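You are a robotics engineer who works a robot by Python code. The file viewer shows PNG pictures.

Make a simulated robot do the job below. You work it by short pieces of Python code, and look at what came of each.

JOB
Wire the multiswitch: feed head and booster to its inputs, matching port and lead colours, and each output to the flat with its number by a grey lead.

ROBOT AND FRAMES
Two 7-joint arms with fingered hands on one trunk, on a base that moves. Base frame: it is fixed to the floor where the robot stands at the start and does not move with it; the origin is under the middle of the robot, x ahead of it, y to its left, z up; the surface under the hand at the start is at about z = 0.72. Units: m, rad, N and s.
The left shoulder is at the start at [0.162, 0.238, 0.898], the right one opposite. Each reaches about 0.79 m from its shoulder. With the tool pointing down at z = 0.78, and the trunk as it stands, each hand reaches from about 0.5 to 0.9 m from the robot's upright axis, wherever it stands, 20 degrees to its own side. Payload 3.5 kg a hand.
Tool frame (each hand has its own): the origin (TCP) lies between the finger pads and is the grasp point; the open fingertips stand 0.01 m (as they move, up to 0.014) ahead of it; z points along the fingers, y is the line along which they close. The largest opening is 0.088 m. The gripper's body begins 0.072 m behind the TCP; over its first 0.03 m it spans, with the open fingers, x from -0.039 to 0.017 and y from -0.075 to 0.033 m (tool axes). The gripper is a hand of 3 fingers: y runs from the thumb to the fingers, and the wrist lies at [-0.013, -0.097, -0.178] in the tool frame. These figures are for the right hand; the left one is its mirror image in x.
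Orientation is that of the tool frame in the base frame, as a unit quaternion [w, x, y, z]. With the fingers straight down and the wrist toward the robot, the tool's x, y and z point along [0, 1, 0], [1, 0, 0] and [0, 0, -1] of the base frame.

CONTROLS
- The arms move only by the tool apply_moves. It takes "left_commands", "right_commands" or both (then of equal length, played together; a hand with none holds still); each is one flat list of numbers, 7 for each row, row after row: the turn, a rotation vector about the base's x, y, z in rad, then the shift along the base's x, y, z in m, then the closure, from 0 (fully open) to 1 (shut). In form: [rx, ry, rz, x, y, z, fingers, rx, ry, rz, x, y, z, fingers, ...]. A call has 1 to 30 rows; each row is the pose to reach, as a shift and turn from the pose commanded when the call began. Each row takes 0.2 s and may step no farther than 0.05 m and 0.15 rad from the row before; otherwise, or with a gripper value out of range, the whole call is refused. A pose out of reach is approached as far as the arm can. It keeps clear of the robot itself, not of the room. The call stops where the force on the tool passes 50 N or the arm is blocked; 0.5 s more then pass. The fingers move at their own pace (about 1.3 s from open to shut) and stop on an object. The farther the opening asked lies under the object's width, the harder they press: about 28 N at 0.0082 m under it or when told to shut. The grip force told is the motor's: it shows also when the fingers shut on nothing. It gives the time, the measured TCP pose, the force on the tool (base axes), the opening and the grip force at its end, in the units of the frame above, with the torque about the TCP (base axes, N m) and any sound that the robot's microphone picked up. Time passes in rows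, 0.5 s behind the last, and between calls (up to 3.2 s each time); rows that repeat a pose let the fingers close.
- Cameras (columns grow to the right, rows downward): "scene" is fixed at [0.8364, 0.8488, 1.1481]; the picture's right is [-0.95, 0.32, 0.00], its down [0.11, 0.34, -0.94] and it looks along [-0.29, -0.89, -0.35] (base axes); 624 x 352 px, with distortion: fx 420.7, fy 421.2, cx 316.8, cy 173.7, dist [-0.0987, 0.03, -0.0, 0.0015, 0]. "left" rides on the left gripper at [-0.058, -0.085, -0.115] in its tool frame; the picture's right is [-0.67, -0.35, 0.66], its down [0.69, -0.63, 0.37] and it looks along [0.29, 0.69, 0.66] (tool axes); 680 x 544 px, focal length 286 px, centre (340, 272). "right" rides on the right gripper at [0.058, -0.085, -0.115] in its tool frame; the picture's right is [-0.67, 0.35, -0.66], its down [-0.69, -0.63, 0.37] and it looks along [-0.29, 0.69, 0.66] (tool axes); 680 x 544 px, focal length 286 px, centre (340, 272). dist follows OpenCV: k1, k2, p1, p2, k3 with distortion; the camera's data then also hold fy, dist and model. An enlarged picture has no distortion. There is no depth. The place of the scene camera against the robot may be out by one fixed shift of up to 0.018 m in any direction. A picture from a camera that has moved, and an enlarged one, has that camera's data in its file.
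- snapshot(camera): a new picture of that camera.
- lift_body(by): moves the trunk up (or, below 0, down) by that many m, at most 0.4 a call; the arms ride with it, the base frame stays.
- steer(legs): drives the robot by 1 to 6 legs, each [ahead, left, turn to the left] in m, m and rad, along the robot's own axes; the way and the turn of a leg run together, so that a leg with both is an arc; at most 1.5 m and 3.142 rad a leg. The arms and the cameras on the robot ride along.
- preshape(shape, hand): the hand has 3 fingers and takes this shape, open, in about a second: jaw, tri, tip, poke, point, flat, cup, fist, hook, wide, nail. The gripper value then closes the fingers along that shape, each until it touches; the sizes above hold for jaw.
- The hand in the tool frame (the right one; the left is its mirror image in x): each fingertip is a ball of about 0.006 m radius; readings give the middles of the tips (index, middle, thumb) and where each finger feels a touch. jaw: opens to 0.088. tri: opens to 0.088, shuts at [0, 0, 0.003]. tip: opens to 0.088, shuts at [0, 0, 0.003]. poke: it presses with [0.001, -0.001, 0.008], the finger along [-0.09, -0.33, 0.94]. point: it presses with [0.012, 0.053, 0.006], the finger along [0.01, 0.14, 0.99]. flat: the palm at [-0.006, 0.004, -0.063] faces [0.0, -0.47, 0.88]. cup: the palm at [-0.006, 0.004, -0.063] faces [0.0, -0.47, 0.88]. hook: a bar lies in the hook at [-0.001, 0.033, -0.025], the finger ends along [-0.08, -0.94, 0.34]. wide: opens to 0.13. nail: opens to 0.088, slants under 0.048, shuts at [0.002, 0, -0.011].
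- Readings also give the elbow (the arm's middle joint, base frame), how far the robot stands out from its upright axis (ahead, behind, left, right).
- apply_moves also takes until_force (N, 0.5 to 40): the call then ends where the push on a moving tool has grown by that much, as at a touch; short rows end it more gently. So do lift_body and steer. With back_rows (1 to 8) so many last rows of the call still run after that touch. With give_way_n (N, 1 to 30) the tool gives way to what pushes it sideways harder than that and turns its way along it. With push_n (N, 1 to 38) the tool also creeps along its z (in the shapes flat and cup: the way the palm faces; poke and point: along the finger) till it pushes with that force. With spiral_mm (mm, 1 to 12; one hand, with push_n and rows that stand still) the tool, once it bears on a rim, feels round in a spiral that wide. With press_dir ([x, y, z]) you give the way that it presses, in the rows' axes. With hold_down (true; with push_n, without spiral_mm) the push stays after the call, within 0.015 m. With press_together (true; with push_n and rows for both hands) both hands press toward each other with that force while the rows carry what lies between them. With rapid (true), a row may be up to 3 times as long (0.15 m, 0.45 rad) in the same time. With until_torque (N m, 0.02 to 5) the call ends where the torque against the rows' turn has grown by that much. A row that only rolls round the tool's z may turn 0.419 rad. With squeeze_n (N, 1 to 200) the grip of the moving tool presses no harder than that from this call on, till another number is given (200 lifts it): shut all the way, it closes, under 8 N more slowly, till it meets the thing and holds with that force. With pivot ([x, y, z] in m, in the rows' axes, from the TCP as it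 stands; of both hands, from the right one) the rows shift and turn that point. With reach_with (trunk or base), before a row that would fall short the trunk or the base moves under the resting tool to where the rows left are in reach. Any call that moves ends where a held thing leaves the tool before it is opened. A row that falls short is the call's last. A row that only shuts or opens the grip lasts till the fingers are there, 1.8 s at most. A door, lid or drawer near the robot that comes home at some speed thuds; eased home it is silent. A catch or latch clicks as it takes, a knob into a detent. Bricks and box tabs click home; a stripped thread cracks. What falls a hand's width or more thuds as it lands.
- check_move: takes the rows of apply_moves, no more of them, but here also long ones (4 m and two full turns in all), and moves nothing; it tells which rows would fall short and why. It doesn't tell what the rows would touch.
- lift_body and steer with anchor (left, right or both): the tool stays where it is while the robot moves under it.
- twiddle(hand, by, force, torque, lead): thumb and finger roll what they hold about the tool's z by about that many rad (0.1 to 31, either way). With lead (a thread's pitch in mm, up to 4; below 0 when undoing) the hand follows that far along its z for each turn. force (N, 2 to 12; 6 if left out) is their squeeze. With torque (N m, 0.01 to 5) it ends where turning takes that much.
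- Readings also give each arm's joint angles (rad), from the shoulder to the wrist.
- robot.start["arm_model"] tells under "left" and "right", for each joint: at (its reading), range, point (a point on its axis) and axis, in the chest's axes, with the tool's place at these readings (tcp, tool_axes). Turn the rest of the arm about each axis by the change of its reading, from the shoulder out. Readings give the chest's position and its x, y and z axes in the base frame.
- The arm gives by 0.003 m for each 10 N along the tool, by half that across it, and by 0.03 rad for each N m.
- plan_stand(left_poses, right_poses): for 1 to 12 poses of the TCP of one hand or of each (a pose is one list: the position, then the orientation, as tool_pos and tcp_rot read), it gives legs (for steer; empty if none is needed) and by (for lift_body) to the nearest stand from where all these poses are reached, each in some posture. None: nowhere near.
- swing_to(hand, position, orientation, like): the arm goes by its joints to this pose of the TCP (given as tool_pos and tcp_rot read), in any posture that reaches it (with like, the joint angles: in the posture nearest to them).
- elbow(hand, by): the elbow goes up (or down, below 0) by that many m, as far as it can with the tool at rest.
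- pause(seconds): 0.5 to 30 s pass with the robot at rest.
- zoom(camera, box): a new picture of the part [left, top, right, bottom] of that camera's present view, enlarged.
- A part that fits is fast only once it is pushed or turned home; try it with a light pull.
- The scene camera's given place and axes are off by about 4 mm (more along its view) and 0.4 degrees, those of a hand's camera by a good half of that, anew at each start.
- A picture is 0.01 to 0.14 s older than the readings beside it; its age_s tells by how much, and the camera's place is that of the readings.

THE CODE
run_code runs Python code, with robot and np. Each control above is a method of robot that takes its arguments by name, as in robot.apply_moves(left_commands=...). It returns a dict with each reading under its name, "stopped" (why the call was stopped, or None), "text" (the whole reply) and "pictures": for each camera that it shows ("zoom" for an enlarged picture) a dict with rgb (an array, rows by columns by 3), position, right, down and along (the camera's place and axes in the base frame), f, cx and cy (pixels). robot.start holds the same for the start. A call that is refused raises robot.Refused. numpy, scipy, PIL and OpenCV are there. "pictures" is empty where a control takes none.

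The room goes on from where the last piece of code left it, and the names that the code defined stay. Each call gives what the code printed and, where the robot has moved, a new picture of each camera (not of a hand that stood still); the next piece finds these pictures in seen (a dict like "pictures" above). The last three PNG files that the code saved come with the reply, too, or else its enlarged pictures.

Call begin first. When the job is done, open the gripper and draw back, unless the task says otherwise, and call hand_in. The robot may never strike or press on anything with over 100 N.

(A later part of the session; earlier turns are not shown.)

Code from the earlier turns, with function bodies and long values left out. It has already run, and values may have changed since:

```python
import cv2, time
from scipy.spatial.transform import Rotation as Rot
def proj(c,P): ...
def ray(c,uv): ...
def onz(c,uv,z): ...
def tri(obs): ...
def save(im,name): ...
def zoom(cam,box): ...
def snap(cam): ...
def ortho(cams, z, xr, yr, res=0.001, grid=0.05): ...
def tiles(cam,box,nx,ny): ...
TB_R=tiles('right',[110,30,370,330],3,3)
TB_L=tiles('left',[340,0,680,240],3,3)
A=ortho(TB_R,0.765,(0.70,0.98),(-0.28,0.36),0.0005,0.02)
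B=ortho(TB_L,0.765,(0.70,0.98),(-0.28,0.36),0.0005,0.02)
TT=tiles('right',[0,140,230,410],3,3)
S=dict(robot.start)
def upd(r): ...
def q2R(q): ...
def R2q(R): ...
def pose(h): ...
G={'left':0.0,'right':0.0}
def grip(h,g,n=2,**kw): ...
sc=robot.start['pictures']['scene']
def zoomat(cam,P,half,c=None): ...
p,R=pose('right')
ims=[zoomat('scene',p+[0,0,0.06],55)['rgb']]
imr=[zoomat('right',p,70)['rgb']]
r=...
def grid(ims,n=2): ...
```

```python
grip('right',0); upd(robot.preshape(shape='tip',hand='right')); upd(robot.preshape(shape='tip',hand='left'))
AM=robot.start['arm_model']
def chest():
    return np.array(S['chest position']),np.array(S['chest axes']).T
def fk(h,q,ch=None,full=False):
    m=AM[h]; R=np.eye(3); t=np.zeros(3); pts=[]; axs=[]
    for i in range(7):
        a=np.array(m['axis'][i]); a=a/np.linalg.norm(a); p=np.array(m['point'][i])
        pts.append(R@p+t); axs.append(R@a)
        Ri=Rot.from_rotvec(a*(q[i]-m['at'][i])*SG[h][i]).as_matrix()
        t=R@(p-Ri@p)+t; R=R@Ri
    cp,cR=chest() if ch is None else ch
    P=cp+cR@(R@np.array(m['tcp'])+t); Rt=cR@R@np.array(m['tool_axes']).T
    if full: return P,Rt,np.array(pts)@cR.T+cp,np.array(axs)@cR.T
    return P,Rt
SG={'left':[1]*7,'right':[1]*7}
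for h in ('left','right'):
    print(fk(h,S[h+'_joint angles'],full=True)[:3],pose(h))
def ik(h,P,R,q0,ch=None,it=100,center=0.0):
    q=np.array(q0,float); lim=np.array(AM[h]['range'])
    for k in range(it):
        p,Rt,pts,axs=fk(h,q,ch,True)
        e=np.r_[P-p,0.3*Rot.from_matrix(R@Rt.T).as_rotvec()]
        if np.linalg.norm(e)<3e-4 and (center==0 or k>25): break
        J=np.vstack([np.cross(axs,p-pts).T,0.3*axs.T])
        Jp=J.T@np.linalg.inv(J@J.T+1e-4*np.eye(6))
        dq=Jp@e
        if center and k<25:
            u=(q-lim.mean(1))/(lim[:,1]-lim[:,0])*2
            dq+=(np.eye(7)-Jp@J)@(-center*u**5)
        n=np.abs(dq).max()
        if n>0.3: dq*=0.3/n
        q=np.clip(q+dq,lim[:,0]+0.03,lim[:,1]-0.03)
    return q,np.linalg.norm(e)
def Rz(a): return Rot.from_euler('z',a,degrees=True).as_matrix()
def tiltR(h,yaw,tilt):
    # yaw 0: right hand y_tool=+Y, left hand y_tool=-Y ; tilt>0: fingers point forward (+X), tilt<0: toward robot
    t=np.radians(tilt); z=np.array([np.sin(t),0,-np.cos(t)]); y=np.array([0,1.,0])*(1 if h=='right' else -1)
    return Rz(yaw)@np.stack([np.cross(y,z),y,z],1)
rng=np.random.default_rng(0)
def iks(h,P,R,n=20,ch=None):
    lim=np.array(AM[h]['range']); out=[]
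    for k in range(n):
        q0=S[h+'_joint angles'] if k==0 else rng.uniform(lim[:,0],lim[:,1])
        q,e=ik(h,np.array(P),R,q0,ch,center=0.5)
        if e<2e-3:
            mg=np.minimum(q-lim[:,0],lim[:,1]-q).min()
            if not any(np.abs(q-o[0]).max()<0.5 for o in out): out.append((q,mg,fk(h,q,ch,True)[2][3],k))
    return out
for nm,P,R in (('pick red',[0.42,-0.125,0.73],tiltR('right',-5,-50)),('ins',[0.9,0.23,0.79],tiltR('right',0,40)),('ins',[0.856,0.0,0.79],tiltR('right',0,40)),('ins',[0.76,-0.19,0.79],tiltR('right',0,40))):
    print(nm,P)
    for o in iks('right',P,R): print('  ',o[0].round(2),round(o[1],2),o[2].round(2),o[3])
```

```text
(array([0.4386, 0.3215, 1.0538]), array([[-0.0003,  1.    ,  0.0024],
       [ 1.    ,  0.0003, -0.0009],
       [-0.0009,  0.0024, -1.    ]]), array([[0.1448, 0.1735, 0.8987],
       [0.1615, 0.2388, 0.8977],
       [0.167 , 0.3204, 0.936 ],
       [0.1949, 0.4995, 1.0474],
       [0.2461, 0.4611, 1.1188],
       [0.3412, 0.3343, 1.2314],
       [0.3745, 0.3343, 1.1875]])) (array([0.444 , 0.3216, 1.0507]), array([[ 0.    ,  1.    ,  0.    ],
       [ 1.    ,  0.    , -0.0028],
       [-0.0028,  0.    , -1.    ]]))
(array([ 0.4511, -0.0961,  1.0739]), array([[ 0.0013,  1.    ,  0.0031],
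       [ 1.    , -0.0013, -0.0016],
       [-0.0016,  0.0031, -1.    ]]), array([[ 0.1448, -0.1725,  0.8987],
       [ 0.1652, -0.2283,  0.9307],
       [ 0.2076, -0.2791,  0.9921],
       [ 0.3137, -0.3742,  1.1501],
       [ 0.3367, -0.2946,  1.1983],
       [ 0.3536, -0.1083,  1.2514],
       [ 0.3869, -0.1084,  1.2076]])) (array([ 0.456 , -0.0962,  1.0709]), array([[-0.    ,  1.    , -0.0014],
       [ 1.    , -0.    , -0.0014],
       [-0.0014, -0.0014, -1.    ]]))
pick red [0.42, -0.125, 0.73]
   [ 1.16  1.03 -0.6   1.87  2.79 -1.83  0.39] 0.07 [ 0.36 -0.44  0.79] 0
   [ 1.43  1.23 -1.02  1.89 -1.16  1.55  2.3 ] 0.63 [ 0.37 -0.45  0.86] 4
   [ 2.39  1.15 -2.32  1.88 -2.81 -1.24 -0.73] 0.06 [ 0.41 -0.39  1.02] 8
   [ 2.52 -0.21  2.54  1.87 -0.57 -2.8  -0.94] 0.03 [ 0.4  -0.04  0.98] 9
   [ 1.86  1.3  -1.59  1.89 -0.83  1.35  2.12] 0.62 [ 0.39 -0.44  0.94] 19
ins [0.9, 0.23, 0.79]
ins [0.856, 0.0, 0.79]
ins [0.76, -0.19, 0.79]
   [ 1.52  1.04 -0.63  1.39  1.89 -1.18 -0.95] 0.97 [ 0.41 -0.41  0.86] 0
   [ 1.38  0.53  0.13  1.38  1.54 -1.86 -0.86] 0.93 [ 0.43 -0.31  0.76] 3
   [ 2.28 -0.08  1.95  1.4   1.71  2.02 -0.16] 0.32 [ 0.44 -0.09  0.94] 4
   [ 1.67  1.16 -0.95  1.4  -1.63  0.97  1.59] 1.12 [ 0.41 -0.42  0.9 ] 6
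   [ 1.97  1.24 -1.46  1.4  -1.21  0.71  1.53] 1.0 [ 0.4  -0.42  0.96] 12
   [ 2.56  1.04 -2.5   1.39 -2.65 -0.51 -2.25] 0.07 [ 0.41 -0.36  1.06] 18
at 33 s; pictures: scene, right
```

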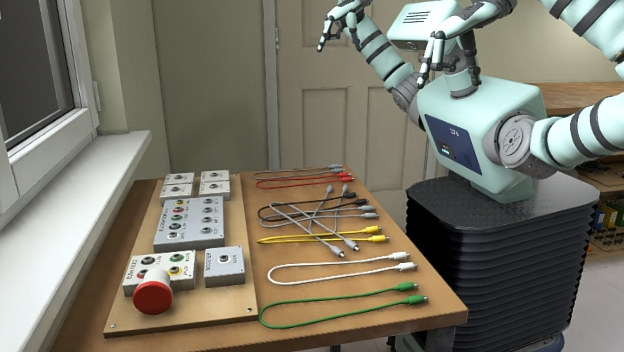

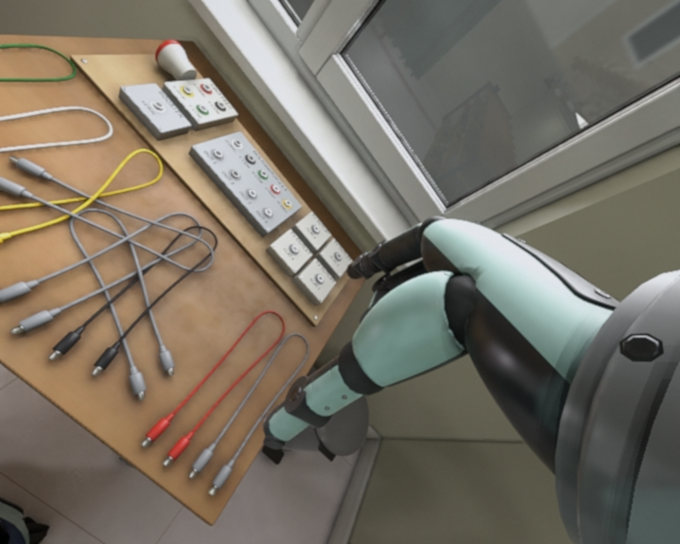

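```python
def rows_to(h,way,g=None,dp=0.04,dr=0.12,hold=1,start=None):
    p0,R0=pose(h) if start is None else start
    rows=[]; pa,Ra=p0,R0; g0=G[h]; 
    for (pb,Rb) in way:
        pb=pa if pb is None else np.array(pb,float); Rb=Ra if Rb is None else Rb
        w=Rot.from_matrix(Rb@Ra.T).as_rotvec()
        n=max(1,int(np.ceil(max(np.linalg.norm(pb-pa)/dp,np.linalg.norm(w)/dr))))
        for i in range(1,n+1):
            rows.append((pa+(pb-pa)*i/n,Rot.from_rotvec(w*i/n).as_matrix()@Ra))
        pa,Ra=pb,Rb
    rows+= [rows[-1]]*hold
    return rows
def flat(rows,p0,R0,g):
    out=[]
    for p,R in rows: out+=[float(x) for x in np.r_[Rot.from_matrix(R@R0.T).as_rotvec(),p-p0,g]]
    return out
def check(h,way):
    p0,R0=pose(h); rows=rows_to(h,way,dp=0.1,dr=0.3,hold=0)
    r=robot.check_move(**{h+'_commands':flat(rows[:30],p0,R0,G[h])}); return r['text']
def extra(r):
    return ' | '.join(l for l in r['text'].split('\n') if not l.startswith(('clock','left_','right_','trunk travel','robot x','stands out','chest ','right joints allow','left joints allow')))
def move(h,p=None,R=None,way=None,g=None,dp=0.04,dr=0.12,hold=1,quiet=False,**kw):
    if way is None: way=[(p,R)]
    if g is not None: G[h]=g
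    rows=rows_to(h,way,dp=dp,dr=dr,hold=hold); tgt=rows[-1]
    while rows:
        p0,R0=pose(h); ch=rows[:24]; rows=rows[24:]
        r=upd(robot.apply_moves(**{h+'_commands':flat(ch,p0,R0,G[h])},**kw))
        if r['stopped']: break
        p1,R1=pose(h)
        if rows and (np.linalg.norm(p1-ch[-1][0])>0.008 or Rot.from_matrix(R1@ch[-1][1].T).magnitude()>0.03): break
    p1,R1=pose(h); e=np.linalg.norm(p1-tgt[0]); er=np.degrees(Rot.from_matrix(R1@tgt[1].T).magnitude())
    r['err']=e; r['erot']=er
    if not quiet or r['stopped'] or e>0.004 or er>2:
        print(h,'at',p1,'err %.4f %.1fdeg'%(e,er),'F',S[h+'_wrist_force'],'w',S[h+'_gripper_width'],'q',np.round(S[h+'_joint angles'],2),r['stopped'] or '',extra(r))
    return r
CAMT={'right':np.array([0.058,-0.085,-0.115]),'left':np.array([-0.058,-0.085,-0.115])}
for nm,P,R in (('a',[0.6,-0.05,0.98],tiltR('right',-90,0)),('b',[0.62,-0.05,0.95],tiltR('right',-45,0)),('c',[0.62,-0.1,0.95],tiltR('right',0,0)),('d',[0.65,-0.05,0.95],tiltR('right',0,20))):
    print(nm,check('right',[(P,R)]))
```

```text
a every row is in reach
right fingertips at the last pose, as now bent (base frame): [[0.649, -0.05, 0.977], [0.597, -0.058, 1.019], [0.55, -0.05, 0.978]]
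b every row is in reach
right fingertips at the last pose, as now bent (base frame): [[0.655, -0.015, 0.947], [0.624, -0.057, 0.989], [0.585, -0.085, 0.948]]
c every row is in reach
right fingertips at the last pose, as now bent (base frame): [[0.62, -0.051, 0.947], [0.628, -0.103, 0.989], [0.62, -0.15, 0.948]]
d every row is in reach
right fingertips at the last pose, as now bent (base frame): [[0.651, -0.001, 0.947], [0.644, -0.053, 0.99], [0.65, -0.1, 0.948]]
at 33 s; pictures: scene
```

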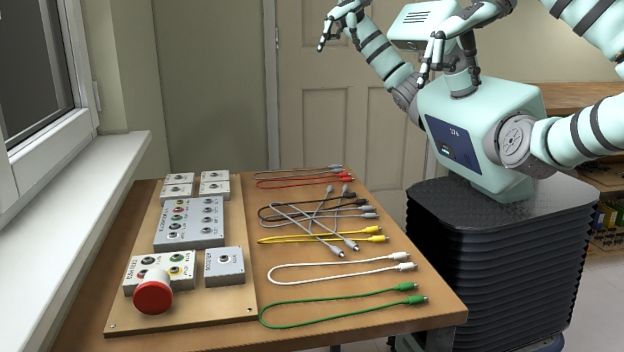

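```python
def cover(cam,pts,c=None,maxw=170,pad=8):
    # zoom tiles covering the projections of pts
    if c is None: c=snap(cam)
    pts=np.array(pts,float); h,w=c['rgb'].shape[:2]
    ok=(pts-c['position'])@c['along']>0.02
    uv=proj(c,pts[ok]); ins=(uv[:,0]>0)&(uv[:,0]<w)&(uv[:,1]>0)&(uv[:,1]<h); uv=uv[ins]
    out=[c]; maxh=maxw*h/w; left=list(range(len(uv)))
    while left:
        i=min(left,key=lambda k:uv[k,0]); x0=np.clip(uv[i,0]-pad,0,w-maxw)
        cand=[k for k in left if uv[k,0]<x0+maxw-pad or x0+maxw>=w-1e-6]
        j=min(cand,key=lambda k:uv[k,1]); y0=np.clip(uv[j,1]-pad,0,h-maxh)
        out.append(zoom(cam,[x0,y0,x0+maxw,y0+maxh]))
        left=[k for k in left if not(k in cand and (uv[k,1]<y0+maxh-pad or y0+maxh>=h-1e-6))]
    return out
def gridpts(xr,yr,z,st=0.02):
    return [[x,y,z] for x in np.arange(xr[0],xr[1]+1e-6,st) for y in np.arange(yr[0],yr[1]+1e-6,st)]
BP=gridpts((0.73,0.95),(-0.24,0.28),0.755)
VIEWS=[('right',robot.start['right_tool_pos'],robot.start['right_tcp_rot'],[robot.start['pictures']['right']]+TB_R),('left',robot.start['left_tool_pos'],robot.start['left_tcp_rot'],[robot.start['pictures']['left']]+TB_L)]
def addview(h):
    T=cover(h,BP,maxw=200); VIEWS.append((h,S[h+'_tool_pos'],S[h+'_tcp_rot'],T)); return T
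ims=[]
for nm,P,R in (('a',[0.6,-0.12,0.98],tiltR('right',-90,0)),('b',[0.64,-0.12,0.95],tiltR('right',-55,0)),('c',[0.68,-0.12,0.95],tiltR('right',-20,0)),('d',[0.68,-0.08,0.92],tiltR('right',-10,25))):
    r=move('right',P,R)
    if r['stopped'] or r['err']>0.01: break
    T=addview('right'); ims.append(T[0]['rgb']); print(len(T))
save(grid(ims),'a.png')
```

```text
right at [ 0.5996 -0.12    0.9788] err 0.0013 0.1deg F [-0.4, 0.4, 0.3] w 0.0854 q [ 2.42  1.16 -1.19  1.77  2.17 -2.04  1.83]  
5
right at [ 0.6403 -0.1213  0.9501] err 0.0013 0.1deg F [0.4, 0.3, 0.6] w 0.0854 q [ 2.1   1.13 -0.9   1.62  2.11 -1.77  0.96]  
4
right at [ 0.6796 -0.1182  0.9508] err 0.0020 0.6deg F [0.6, 0.4, -0.3] w 0.0854 q [ 2.07  0.92 -0.76  1.12  2.4  -1.95  0.19]  
4
right at [ 0.6801 -0.0799  0.9195] err 0.0005 0.4deg F [0.1, 0.0, -0.1] w 0.0854 q [ 1.9   0.92 -0.66  1.54  1.96 -1.67 -0.02]  
7
at 39 s; pictures: scene, right, a.png
```

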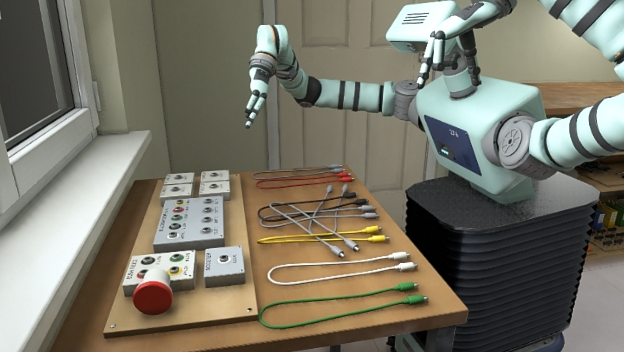

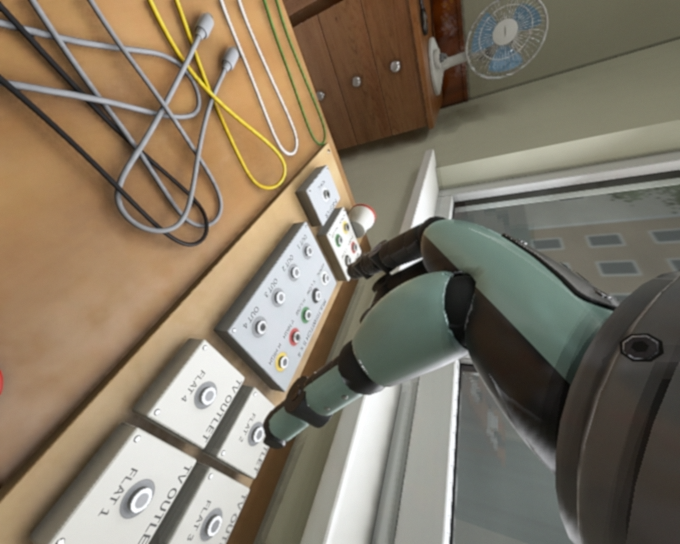

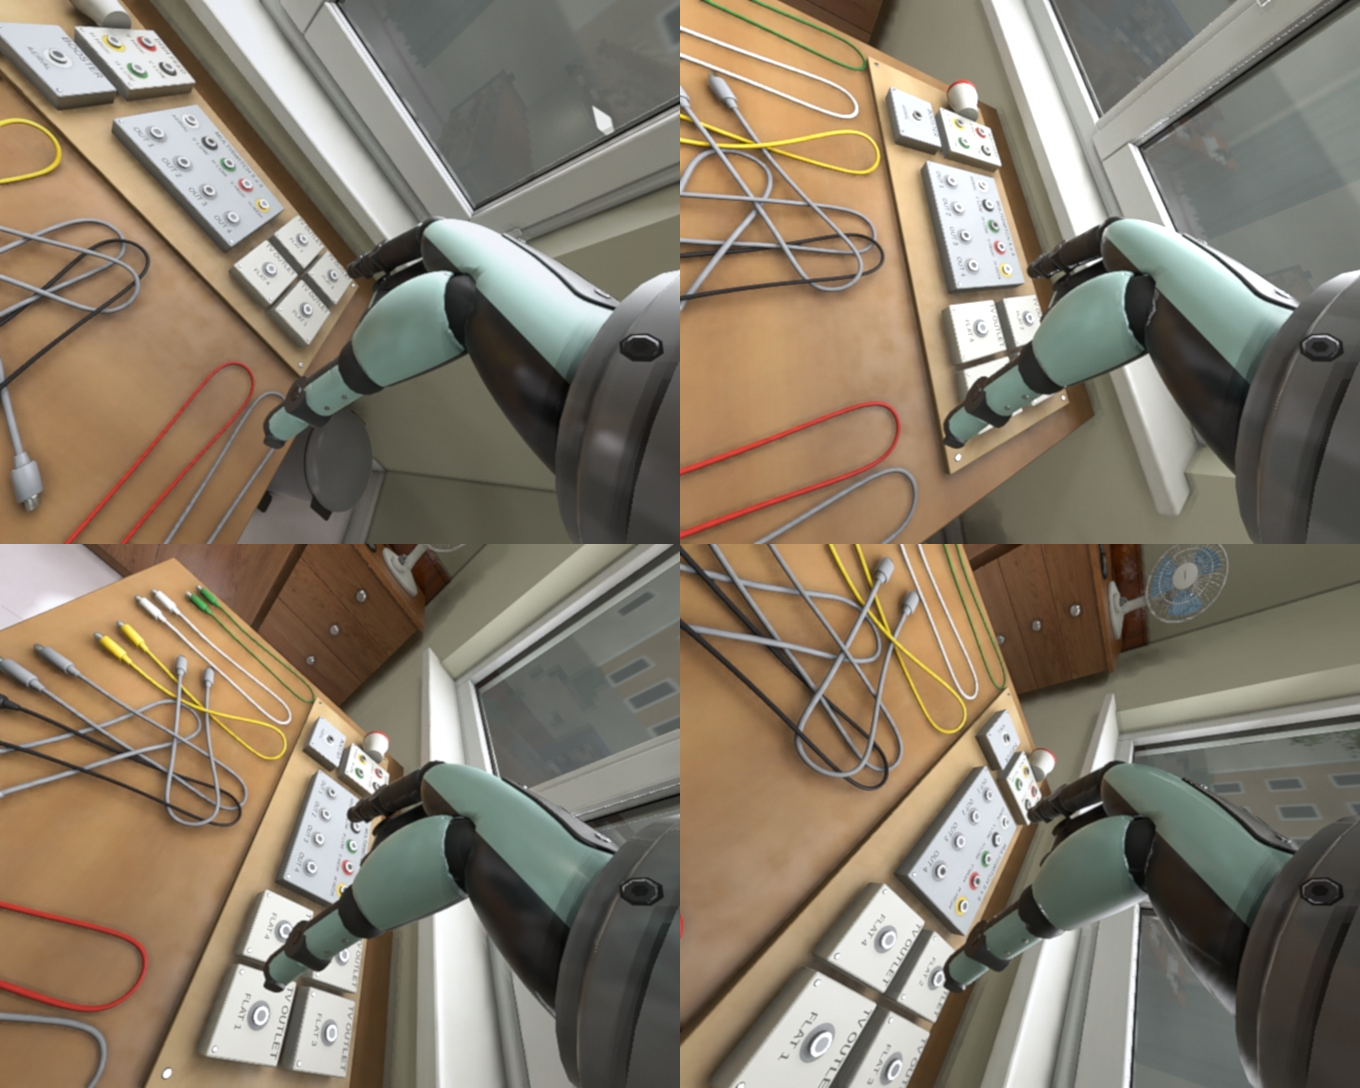

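```python
ims=[]
for h,P,R in (('right',[0.70,-0.04,0.87],tiltR('right',-30,20)),('right',[0.68,0.04,0.88],tiltR('right',-70,5)),('right',[0.58,-0.2,0.98],tiltR('right',-40,0)),
              ('left',[0.6,0.24,0.98],tiltR('left',90,0)),('left',[0.66,0.24,0.95],tiltR('left',55,0)),('left',[0.70,0.26,0.95],tiltR('left',20,0)),('left',[0.70,0.22,0.92],tiltR('left',10,25)),('left',[0.72,0.16,0.87],tiltR('left',35,20)),('left',[0.68,0.08,0.9],tiltR('left',70,5)),('left',[0.58,0.33,0.98],tiltR('left',40,0))):
    t=check(h,[(P,R)])
    if not t.startswith('every'): print(P,t); continue
    r=move(h,P,R)
    if r['stopped'] or r['err']>0.01: break
    T=addview(h); ims.append(T[0]['rgb'][::2,::2]); print(len(T))
save(grid(ims,4),'a.png')
```

```text
right at [ 0.7017 -0.0396  0.8694] err 0.0018 0.4deg F [-0.1, -0.4, 0.4] w 0.0854 q [ 1.9   0.78 -0.8   1.49  1.69 -1.65  0.39]  
5
right at [0.6782 0.0398 0.879 ] err 0.0021 0.4deg F [0.4, 0.0, 0.6] w 0.0854 q [ 2.13  0.58 -1.01  1.35  1.67 -1.87  1.4 ]  
5
right at [ 0.5819 -0.1985  0.981 ] err 0.0026 0.1deg F [0.3, 0.4, 0.2] w 0.0854 q [ 1.89  1.31 -0.56  1.7   2.44 -1.97  0.72]  
3
left at [0.5982 0.2398 0.9823] err 0.0029 0.2deg F [0.6, -0.1, -0.3] w 0.0857 q [ 0.08  2.45  0.83  1.66  2.33 -1.4   1.16]  
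5
left at [0.6598 0.2394 0.9494] err 0.0009 0.3deg F [0.8, -0.1, -0.6] w 0.0857 q [-0.42  2.46  1.19  1.3   2.57 -1.3   0.22]  
6
[0.7, 0.26, 0.95] left hand would fall short: row 2, 3 (row 2: joint 2 at its end (1 is at the shoulder); short by 0.009 m and 0.122 rad; another posture of the arm reaches the last pose; with reach_with the robot looks for a place from which the rows are in reach)
left fingertips at the last pose, as now bent (base frame): [[0.717, 0.215, 0.948], [0.707, 0.266, 0.989], [0.683, 0.307, 0.949]]
left at [0.6995 0.2196 0.9209] err 0.0011 0.3deg F [0.5, 0.4, 0.1] w 0.0857 q [-0.69  2.51  1.43  1.21  2.65 -1.21 -0.82]  
4
[0.72, 0.16, 0.87] left hand would fall short: row 1, 2 (row 1: joint 2 at its end (1 is at the shoulder); short by 0.01 m and 0.052 rad; another posture of the arm reaches the last pose; with reach_with the robot looks for a place from which the rows are in reach)
left fingertips at the last pose, as now bent (base frame): [[0.749, 0.122, 0.868], [0.714, 0.159, 0.909], [0.692, 0.201, 0.869]]
[0.68, 0.08, 0.9] left hand would fall short: row 2, 3, 4 (row 2: joint 2 at its end (1 is at the shoulder); short by 0.029 m and 0.209 rad; another posture of the arm reaches the last pose; with reach_with the robot looks for a place from which the rows are in reach)
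left fingertips at the last pose, as now bent (base frame): [[0.726, 0.064, 0.897], [0.679, 0.086, 0.939], [0.633, 0.097, 0.899]]
left at [0.5809 0.3315 0.981 ] err 0.0020 0.2deg F [0.5, 0.3, -0.3] w 0.0857 q [-0.35  2.17  1.28  1.36  2.79 -1.66  0.01]  
3
at 53 s; pictures: scene, right, left, a.png
```

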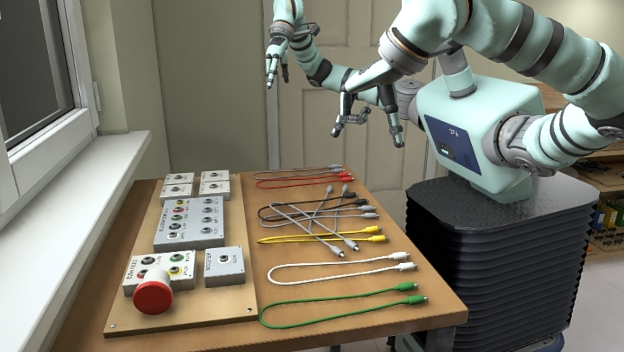

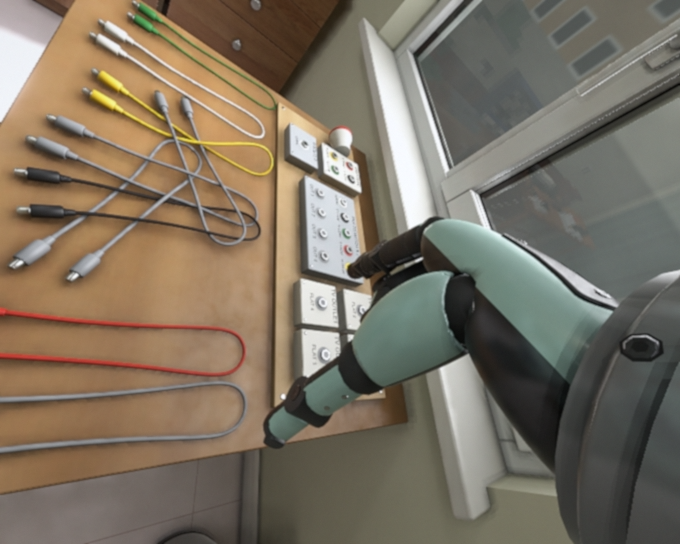

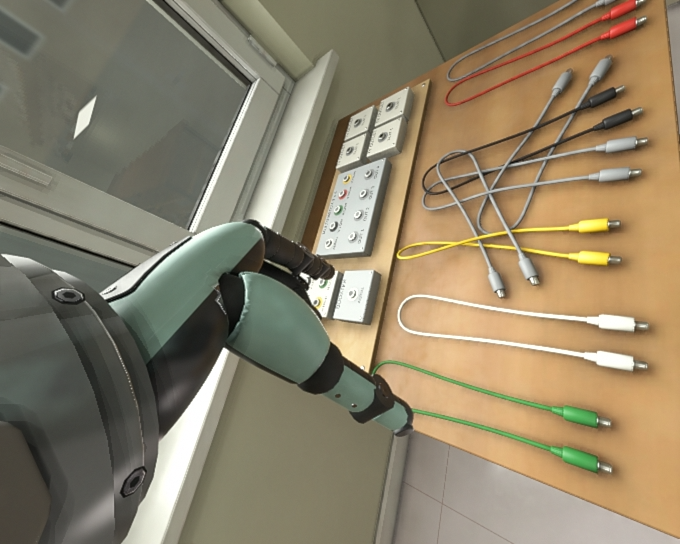

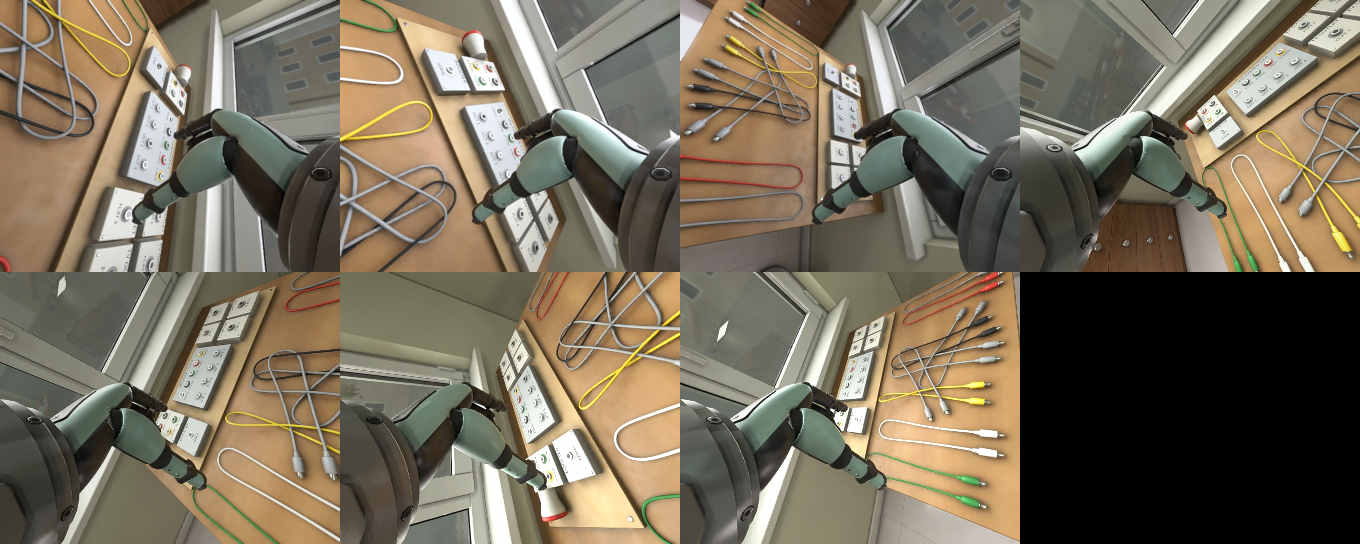

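```python
from scipy.optimize import least_squares
VIEWS.append(('scene',None,None,cover('scene',BP,maxw=104)))
lab=[(310,120,0),(262,195,0),(340,204,0),(252,290,0),(330,297,0),(283,362,1),(274,450,1),(600,212,2),(720,225,2),(493,287,2),(567,295,2),(640,303,2),(715,310,2),(790,319,2),(494,410,2),(583,420,2),(673,430,2),(763,440,2),(950,302,3),(1105,319,3),(931,478,3),(1086,496,3),(960,213,3),(940,390,3),(1098,405,3)]
c0=VIEWS[0][3][0]
def o2p(u,v,z=0.765): return np.array([0.98-v*0.0005,0.36-u*0.0005,z])
LP=np.array([onz(c0,proj(c0,o2p(u,v)),0.758) for u,v,g in lab]); LG=np.array([g for u,v,g in lab])
TH=np.radians(-6.2); EX=np.array([np.cos(TH),np.sin(TH),0]); EY=np.array([-np.sin(TH),np.cos(TH),0])
def patch(cams,P,hx,hy,res=0.00025,ex=EX,ey=EY):
    a=-np.arange(-round(hx/res),round(hx/res)+1)*res; b=-np.arange(-round(hy/res),round(hy/res)+1)*res
    Q=P+a[:,None,None]*ex+b[None,:,None]*ey
    out=np.zeros(Q.shape[:2]+(3,),np.uint8); best=np.zeros(Q.shape[:2])
    for c in cams:
        uv=proj(c,Q).astype(np.float32); h,w=c['rgb'].shape[:2]
        ok=(uv[...,0]>=0)&(uv[...,0]<w)&(uv[...,1]>=0)&(uv[...,1]<h)&((Q-c['position'])@c['along']>0)&(c['f']>best+1)
        if not ok.any(): continue
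        im=cv2.remap(c['rgb'],uv[...,0]-PO,uv[...,1]-PO,cv2.INTER_LINEAR,borderMode=cv2.BORDER_REPLICATE)
        out[ok]=im[ok]; best[ok]=c['f']
    return out
PO=0.5
def gray(im): return cv2.GaussianBlur(cv2.cvtColor(im,cv2.COLOR_RGB2GRAY).astype(np.float32),(0,0),1.2)
def match(T,I):
    m=cv2.matchTemplate(I,T,cv2.TM_CCOEFF_NORMED); i,j=np.unravel_index(m.argmax(),m.shape)
    if i in(0,m.shape[0]-1) or j in (0,m.shape[1]-1): return None
    di=0.5*(m[i-1,j]-m[i+1,j])/(m[i-1,j]-2*m[i,j]+m[i+1,j]); dj=0.5*(m[i,j-1]-m[i,j+1])/(m[i,j-1]-2*m[i,j]+m[i,j+1])
    return i+di-(m.shape[0]-1)/2,j+dj-(m.shape[1]-1)/2,m[i,j]
TPL=[gray(patch(VIEWS[0][3],P,0.005,0.014)) for P in LP]
OBS=[]
for vi,V in enumerate(VIEWS):
    n=0
    for k,P in enumerate(LP):
        ex_=0.009 if V[0]!='scene' else 0.02
        m=match(TPL[k],gray(patch(V[3],P,0.005+ex_,0.014+ex_)))
        if m and m[2]>0.75:
            Q=P-EX*m[0]*0.00025-EY*m[1]*0.00025; d=Q-V[3][0]['position']; OBS.append((vi,k,d/np.linalg.norm(d))); n+=1
    print(vi,V[0],n,end='; ')
def CR(c): return np.stack([c['right'],c['down'],c['along']],1)
CI={'right':0,'left':1,'scene':2}
def resid(x,obs,pr=True):
    cal=x[:18].reshape(3,6); zs=x[18:22]; XY=x[22:].reshape(-1,2); out=[]
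    for vi,k,d in obs:
        c=VIEWS[vi][3][0]; a=cal[CI[VIEWS[vi][0]]]; Rc=CR(c)
        pos=c['position']+Rc@a[:3]; dd=Rc@(Rot.from_rotvec(a[3:]).as_matrix()@(Rc.T@d))
        P=np.r_[XY[k],zs[LG[k]]]; out.append(np.cross(P-pos,dd)/0.0003)
    out=np.concatenate(out)
    return np.r_[out,(cal[:2,:3]/0.003).ravel(),(cal[:2,3:]/0.005).ravel(),cal[2,:3]/0.012,cal[2,3:]/0.007] if pr else out
x0=np.r_[np.zeros(18),[0.758]*4,LP[:,:2].ravel()]
sol=least_squares(resid,x0,args=(OBS,),loss='soft_l1',x_scale=0.001)
e=np.linalg.norm(resid(sol.x,OBS,False).reshape(-1,3),axis=1)*0.3
print('\n',sol.x[:18].reshape(3,6),sol.x[18:22],np.percentile(e,[50,90,99]))
for vi in range(len(VIEWS)): print(vi,np.round(np.median([e[i] for i,o in enumerate(OBS) if o[0]==vi]),2),end='; ')
```

```text
0 right 25; 1 left 22; 2 right 25; 3 right 21; 4 right 19; 5 right 23; 6 right 19; 7 right 21; 8 right 21; 9 left 23; 10 left 24; 11 left 23; 12 left 21; 13 scene 23; 
 [[ 0.0013 -0.0017  0.0032 -0.0003 -0.0019 -0.0005]
 [-0.0011 -0.0012 -0.0047 -0.0014  0.0022 -0.0016]
 [ 0.011   0.0074  0.0015  0.0029  0.0001 -0.0017]] [0.7563 0.7563 0.7565 0.7567] [0.5908 1.7159 2.3882]
0 0.63; 1 0.16; 2 0.62; 3 2.05; 4 0.88; 5 0.46; 6 0.56; 7 0.72; 8 0.66; 9 0.51; 10 1.73; 11 0.65; 12 0.13; 13 0.07;
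at 53 s; pictures: 174_zoom.png, 175_zoom.png, 176_zoom.png
```

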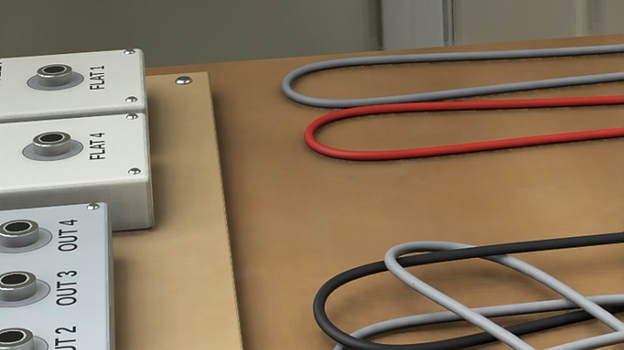

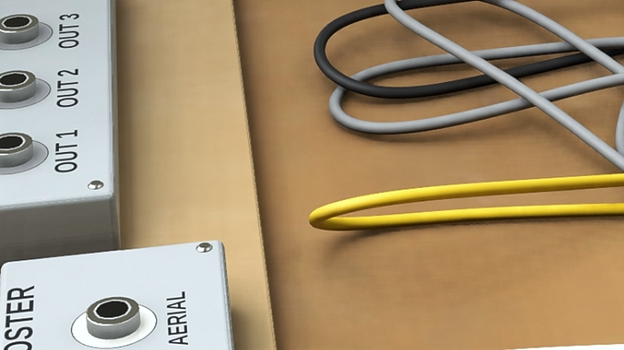

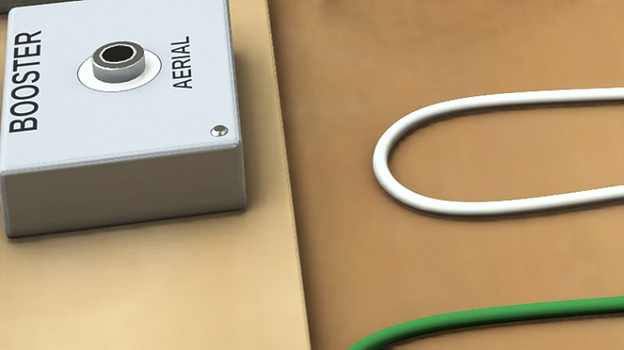

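```python
NV=len(VIEWS)
def resid2(x,obs,pr=True):
    cal=x[:18].reshape(3,6); z=x[18]; pv=x[19:19+6*NV].reshape(NV,6); XY=x[19+6*NV:].reshape(-1,2)
    vi=np.array([o[0] for o in obs]); k=np.array([o[1] for o in obs]); d=np.array([o[2] for o in obs])
    pos=[];Rs=[]
    for v in range(NV):
        c=VIEWS[v][3][0]; a=cal[CI[VIEWS[v][0]]]; Rc=CR(c)
        pos.append(c['position']+Rc@a[:3]+pv[v,:3]); Rs.append(Rot.from_rotvec(pv[v,3:]).as_matrix()@Rc@Rot.from_rotvec(a[3:]).as_matrix()@Rc.T)
    pos=np.array(pos)[vi]; dd=np.einsum('nij,nj->ni',np.array(Rs)[vi],d)
    P=np.c_[XY[k],np.full(len(k),z)]; out=(np.cross(P-pos,dd)/0.0001).ravel()
    return np.r_[out,(cal[:2,:3]/0.003).ravel(),(cal[:2,3:]/0.005).ravel(),cal[2,:3]/0.012,cal[2,3:]/0.007,(pv[:,:3]/0.0008).ravel(),(pv[:,3:]/0.001).ravel()] if pr else out
x0=np.r_[sol.x[:18],0.7564,np.zeros(6*NV),sol.x[22:]]
sol2=least_squares(resid2,x0,args=(OBS,),loss='soft_l1',f_scale=2,x_scale=0.001)
e=np.linalg.norm(resid2(sol2.x,OBS,False).reshape(-1,3),axis=1)*0.1
print(sol2.x[:18].reshape(3,6),sol2.x[18],np.percentile(e,[50,90,99]))
print((sol2.x[19:19+6*NV].reshape(NV,6)*1000).round(1))
for V in VIEWS[:-1]:
    c=V[3][0]; R=q2R(V[2]); print(V[0],R.T@(c['position']-V[1]),c['age_s'],V[3][1]['position']-c['position'],V[3][-1]['position']-c['position'])
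```

```text
[[ 0.0005 -0.0017  0.0028 -0.001  -0.0005 -0.0008]
 [ 0.0004 -0.0017 -0.0043 -0.0009  0.0002 -0.0003]
 [ 0.0114  0.0064  0.0036  0.0018 -0.0007 -0.0014]] 0.7566109650253597 [0.0178 0.0439 0.1286]
[[ 0.4  0.2 -0.1  0.7 -0.5  0.1]
 [ 0.4 -0.4  0.  -0.8  0.6  0.5]
 [ 0.6 -0.  -0.3 -0.2  0.2 -1.9]
 [-0.5 -0.6 -1.5 -0.7  0.6  1.2]
 [ 0.1 -0.2  0.8  0.7 -0.3  0.3]
 [-0.2  0.7 -0.2 -0.8 -0.6  0.9]
 [ 0.6  0.8  0.   0.4  0.2 -0.1]
 [-1.1 -0.1  0.5 -0.3 -0.4 -0.6]
 [-0.1 -0.5  0.3 -0.1  0.7 -0.2]
 [-0.1 -0.  -0.1  0.1 -1.2  0.3]
 [-0.8 -0.  -0.3 -0.3  0.4 -1.7]
 [-0.1  0.3  0.7 -0.1 -2.   0.5]
 [ 0.7 -0.  -0.1  0.2  0.5 -0. ]
 [-0.   0.  -0.  -0.   0.   0. ]]
right [ 0.0593 -0.0842 -0.1143] 0.04 [0. 0. 0.] [0. 0. 0.]
left [-0.0574 -0.0859 -0.1141] 0.036 [0. 0. 0.] [0. 0. 0.]
right [ 0.0596 -0.085  -0.1148] 0.045 [0. 0. 0.] [0. 0. 0.]
right [ 0.0602 -0.0837 -0.1156] 0.044 [0. 0. 0.] [0. 0. 0.]
right [ 0.058  -0.0842 -0.1117] 0.036 [0. 0. 0.] [0. 0. 0.]
right [ 0.0576 -0.0857 -0.1138] 0.03 [0. 0. 0.] [0. 0. 0.]
right [ 0.0596 -0.0869 -0.1145] 0.04 [0. 0. 0.] [0. 0. 0.]
right [ 0.0587 -0.0839 -0.1146] 0.031 [0. 0. 0.] [0. 0. 0.]
right [ 0.0592 -0.0857 -0.1134] 0.022 [0. 0. 0.] [0. 0. 0.]
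left [-0.0586 -0.0848 -0.1152] 0.027 [0. 0. 0.] [0. 0. 0.]
left [-0.0566 -0.0853 -0.1159] 0.018 [0. 0. 0.] [0. 0. 0.]
left [-0.0578 -0.0866 -0.114 ] 0.039 [0. 0. 0.] [0. 0. 0.]
left [-0.0586 -0.0858 -0.1146] 0.03 [0. 0. 0.] [0. 0. 0.]
at 53 s; pictures: none, as the robot has not moved
```

```python
CAL={'right':sol2.x[0:6].copy(),'left':sol2.x[6:12].copy(),'scene':sol2.x[12:18].copy()}
ZB=sol2.x[18]; LP=np.c_[sol2.x[19+6*NV:].reshape(-1,2),np.full(len(LP),ZB)]
def fix(c,name,dp=np.zeros(3),dr=np.zeros(3)):
    a=CAL[name]; Rc=CR(c); o=dict(c); o['position']=c['position']+Rc@a[:3]+dp
    R=Rot.from_rotvec(dr).as_matrix()@Rc@Rot.from_rotvec(a[3:]).as_matrix(); o['right'],o['down'],o['along']=R.T; o['name']=name; return o
PV=sol2.x[19:19+6*NV].reshape(NV,6)
FV=[[fix(c,V[0],PV[i,:3],PV[i,3:]) for c in V[3]] for i,V in enumerate(VIEWS)]
def zoom(cam,box): return fix(robot.zoom(camera=cam,box=[float(b) for b in box])['pictures']['zoom'],cam)
def snap(cam): return fix(robot.snapshot(camera=cam)['pictures'][cam],cam)
sc=fix(robot.start['pictures']['scene'],'scene')
TPL=[gray(patch(FV[0],P,0.005,0.014)) for P in LP]
def labobs(T,ex_=0.004,thr=0.8):
    out=[]
    for k,P in enumerate(LP):
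        m=match(TPL[k],gray(patch(T,P,0.005+ex_,0.014+ex_)))
        if m and m[2]>thr: out.append((k,P-EX*m[0]*0.00025-EY*m[1]*0.00025))
    return out
def show(): print(S['clock'],S['right_tool_pos'],S['right_tcp_rot'],S['robot x, y, heading'],S['chest position'])
r=move('right',[0.64,-0.12,0.95],tiltR('right',-55,0)); show()
print(robot.snapshot(camera='right')['text'])
for i in range(5):
    T=cover('right',LP,maxw=200); ob=labobs(T)
    print(T[0]['position'],len(ob),(np.mean([q-LP[k] for k,q in ob],0)*1000).round(2))
    upd(robot.pause(seconds=0.5 if i<2 else 2)); show()
```

```text
right at [ 0.6388 -0.119   0.9501] err 0.0016 0.2deg F [-0.2, -0.5, -1.1] w 0.0854 q [ 2.01  1.07 -0.74  1.62  2.08 -1.9   1.01]  
53.9 [0.6388, -0.119, 0.9501] [0.001, 0.463, 0.887, -0.001] [-0.0002, -0.0021, -0.001] [0.1154, 0.0012, 0.9143]
taken
[ 0.5386 -0.1188  1.0625] 21 [-1.3  -1.17  0.  ]
54.4 [0.6386, -0.119, 0.9506] [0.001, 0.463, 0.887, 0.0] [-0.0002, -0.0021, -0.001] [0.1154, 0.0011, 0.9143]
[ 0.5383 -0.1188  1.0629] 21 [-1.26 -1.01  0.  ]
54.9 [0.6392, -0.1199, 0.9493] [0.001, 0.463, 0.887, 0.0] [-0.0002, -0.0021, -0.001] [0.1154, 0.0011, 0.9143]
[ 0.5383 -0.1188  1.063 ] 20 [-1.44 -1.15  0.  ]
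56.9 [0.6392, -0.1199, 0.9493] [0.001, 0.463, 0.887, -0.001] [-0.0002, -0.0021, -0.001] [0.1154, 0.0011, 0.9143]
[ 0.5383 -0.1188  1.063 ] 21 [-1.38 -1.12  0.  ]
58.9 [0.6392, -0.1199, 0.9493] [0.001, 0.463, 0.887, -0.001] [-0.0002, -0.0021, -0.001] [0.1154, 0.0011, 0.9143]
[ 0.5383 -0.1188  1.063 ] 21 [-1.38 -1.12  0.  ]
60.9 [0.6392, -0.1199, 0.9493] [0.001, 0.463, 0.887, -0.001] [-0.0002, -0.0021, -0.001] [0.1154, 0.0011, 0.9143]
at 61 s; pictures: scene, right, 193_zoom.png, 196_zoom.png, 197_zoom.png
```

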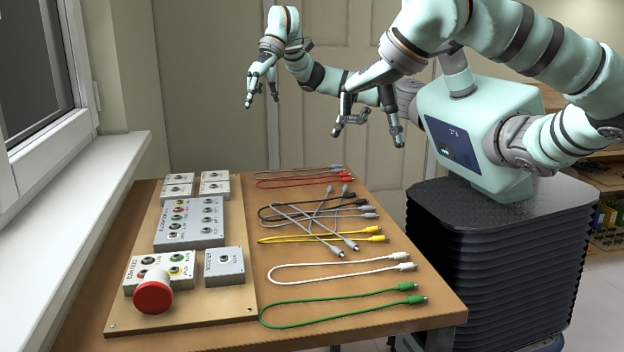

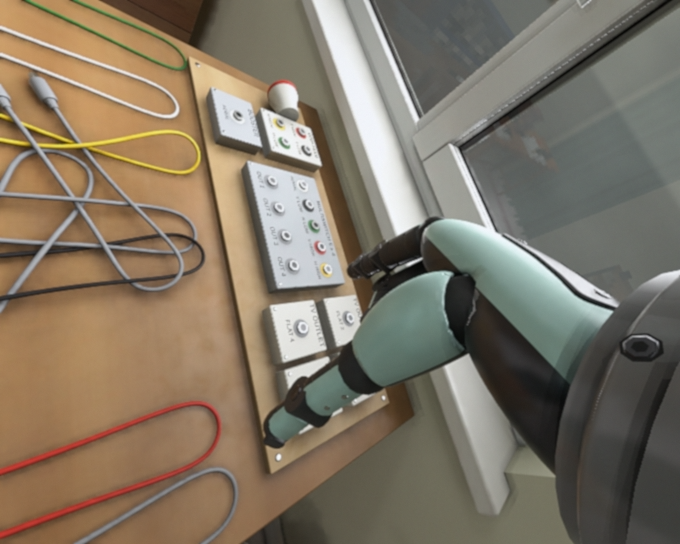

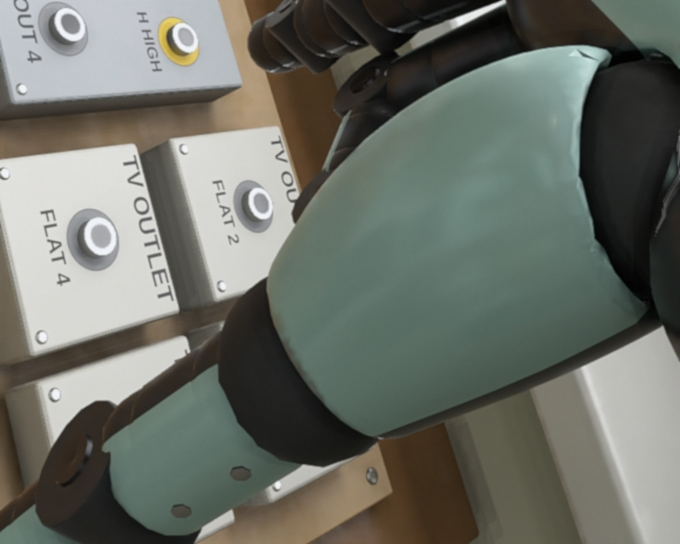

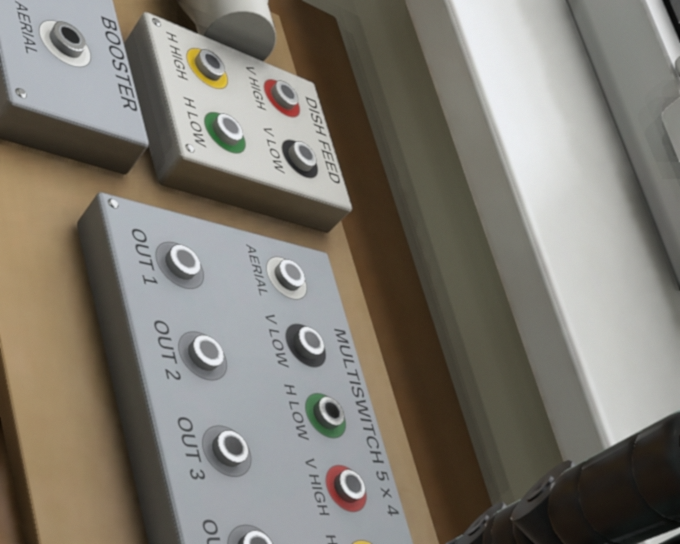

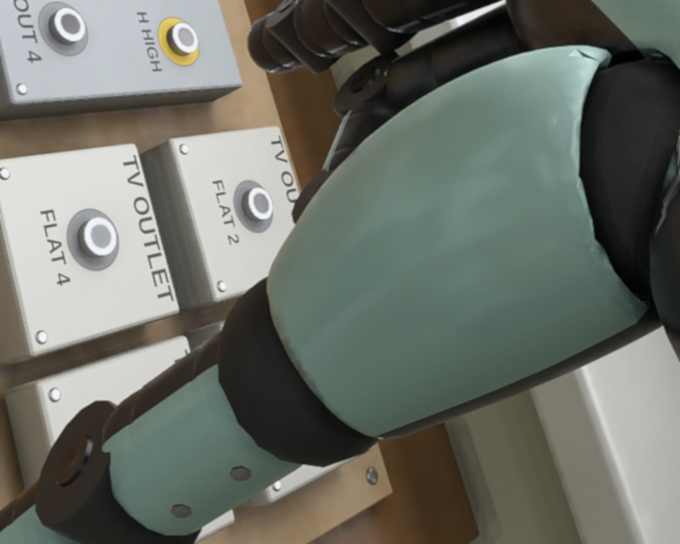

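```python
names={'d_red':(266,160),'d_black':(344,169),'d_yellow':(256,254),'d_green':(334,262),'b_white':(278,414),'m_white':(497,251),'m_black':(571,260),'m_green':(646,268),'m_red':(720,276),'m_yellow':(794,285),'out1':(498,375),'out2':(588,385),'out3':(677,394),'out4':(767,404),'flat2':(953,267),'flat3':(1109,283),'flat4':(934,443),'flat1':(1091,460)}
c0f=FV[0][0]
SK0={}
for n,(u,v) in names.items():
    uv=proj(c0,o2p(u,v)); SK0[n]=onz(c0f,uv,ZB)
def ringscore(g,res,ri,ro):
    n=int(0.0085/res); yy,xx=np.mgrid[-n:n+1,-n:n+1]*res; r=np.hypot(xx,yy)
    T=np.exp(-((r-(ri+ro)/2)/((ro-ri)/2))**4).astype(np.float32)
    return T
ims=[]
for dz in (0.004,0.006,0.008):
  for n in ('m_red','out2','d_green','flat4'):
    row=[patch(FV[v],SK0[n]+[0,0,dz],0.012,0.012,0.00025) for v in (0,1,2,3,6,7,9,10,11,13)]
    row.append(np.mean(row,0).astype(np.uint8))
    for r_ in row: cv2.drawMarker(r_,(48,48),(255,0,255),cv2.MARKER_CROSS,7,1)
    ims.append(np.hstack(row))
save(np.vstack(ims),'a.png')
```

```text
at 61 s; pictures: a.png
```

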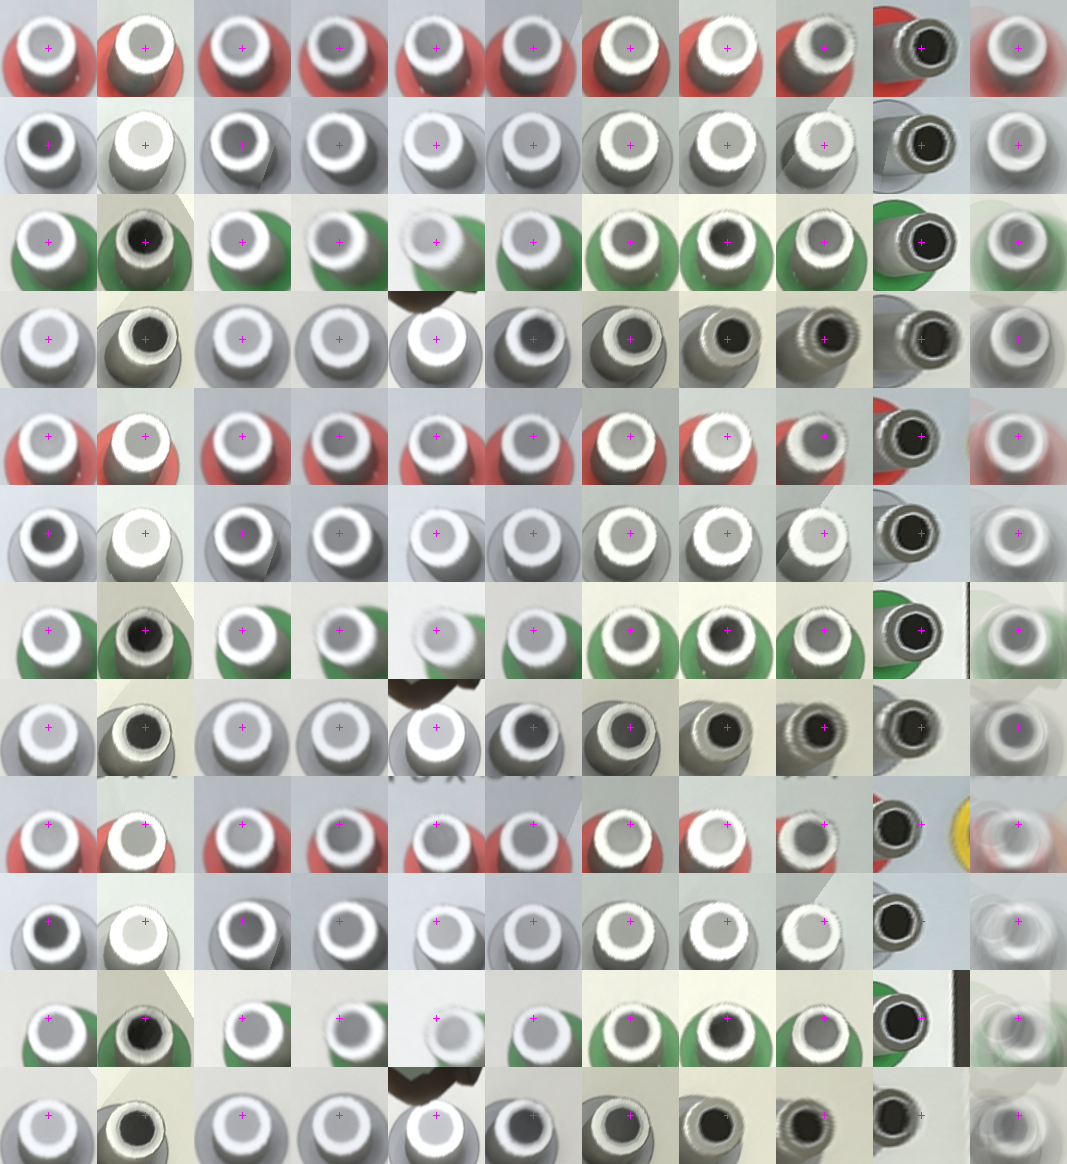

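```python
SK={}; ims=[]
res=0.0002
n_=int(0.0085/res); yy,xx=np.mgrid[-n_:n_+1,-n_:n_+1]*res; rr=np.hypot(xx,yy)
RT=np.exp(-((rr-0.0059)/0.0014)**4).astype(np.float32)
for n in SK0:
    P=SK0[n]+[0,0,0.005]; ms=[]
    for v in range(13):
        m=match(RT,gray(patch(FV[v],P,0.0085+0.003,0.0085+0.003,res)))
        if m and m[2]>0.5: ms.append(m)
    ms=np.array(ms); m=np.median(ms,0); SK[n]=P-EX*m[0]*res-EY*m[1]*res
    print(n,SK[n],len(ms),round(SK[n]@EX,4),round(SK[n]@EY,4))
    im=np.mean([patch(FV[v],SK[n],0.012,0.012,0.0002) for v in (0,2,9,10)],0).astype(np.uint8); cv2.circle(im,(60,60),22,(255,0,255),1); ims.append(im)
save(grid(ims,9),'a.png')
v=FV[8][0]; v2=FV[12][0]
save(ortho([FV[8][0]],0.85,(0.8,1.2),(-0.5,0.6),0.001),'b.png')
save(ortho([FV[12][0]],0.85,(0.8,1.2),(-0.5,0.6),0.001),'c.png')
# sill corners: left end and right end
print(tri([(FV[8][0],(364,17)),(FV[3][0],(0,0))]) if 0 else '')
print('sill R end',tri([(FV[8][0],(484,515)),(FV[12][0],(332,49)),(sc,(150,131))]))
print('table far R',tri([(FV[8][0],(408,423)),(sc,(135,180)),(FV[12][0],(339,120))]))
print('table near R',tri([(FV[0][0],(213,526)),(sc,(345,166))]),'near L',tri([(FV[1][0],(449,432)),(sc,(468,310))]))
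```

```text
d_red [0.912  0.2318 0.7616] 4 0.8816 0.329
d_black [0.9075 0.1921 0.7616] 5 0.8815 0.289
d_yellow [0.8644 0.237  0.7616] 8 0.8337 0.329
d_green [0.8601 0.1973 0.7616] 8 0.8337 0.289
b_white [0.783  0.2257 0.7616] 8 0.7541 0.3089
m_white [0.8655 0.1145 0.7616] 12 0.8481 0.2073
m_black [0.8613 0.0767 0.7616] 13 0.848 0.1693
m_green [0.8572 0.039  0.7616] 13 0.848 0.1314
m_red [0.8532 0.0014 0.7616] 13 0.8481 0.0935
m_yellow [ 0.8493 -0.0364  0.7616] 9 0.8482 0.0556
out1 [0.8031 0.114  0.7616] 13 0.7861 0.2001
out2 [0.7982 0.0684 0.7616] 13 0.7861 0.1542
out3 [0.7933 0.0228 0.7616] 13 0.7862 0.1083
out4 [ 0.7884 -0.0229  0.7616] 12 0.7862 0.0624
flat2 [ 0.8574 -0.1175  0.7616] 7 0.8651 -0.0242
flat3 [ 0.8489 -0.1969  0.7616] 5 0.8652 -0.104
flat4 [ 0.7681 -0.1079  0.7616] 10 0.7753 -0.0244
flat1 [ 0.7597 -0.1873  0.7616] 5 0.7755 -0.1042

sill R end (array([ 0.9213, -0.424 ,  0.8353]), array([0.0107, 0.0049, 0.0065]))
table far R (array([ 0.9695, -0.3187,  0.7194]), array([0.0006, 0.0004, 0.0003]))
table near R (array([ 0.3682, -0.2548,  0.7152]), array([0.0012, 0.0012])) near L (array([0.4393, 0.428 , 0.7183]), array([0.0012, 0.0012]))
at 61 s; pictures: a.png, b.png, c.png
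```

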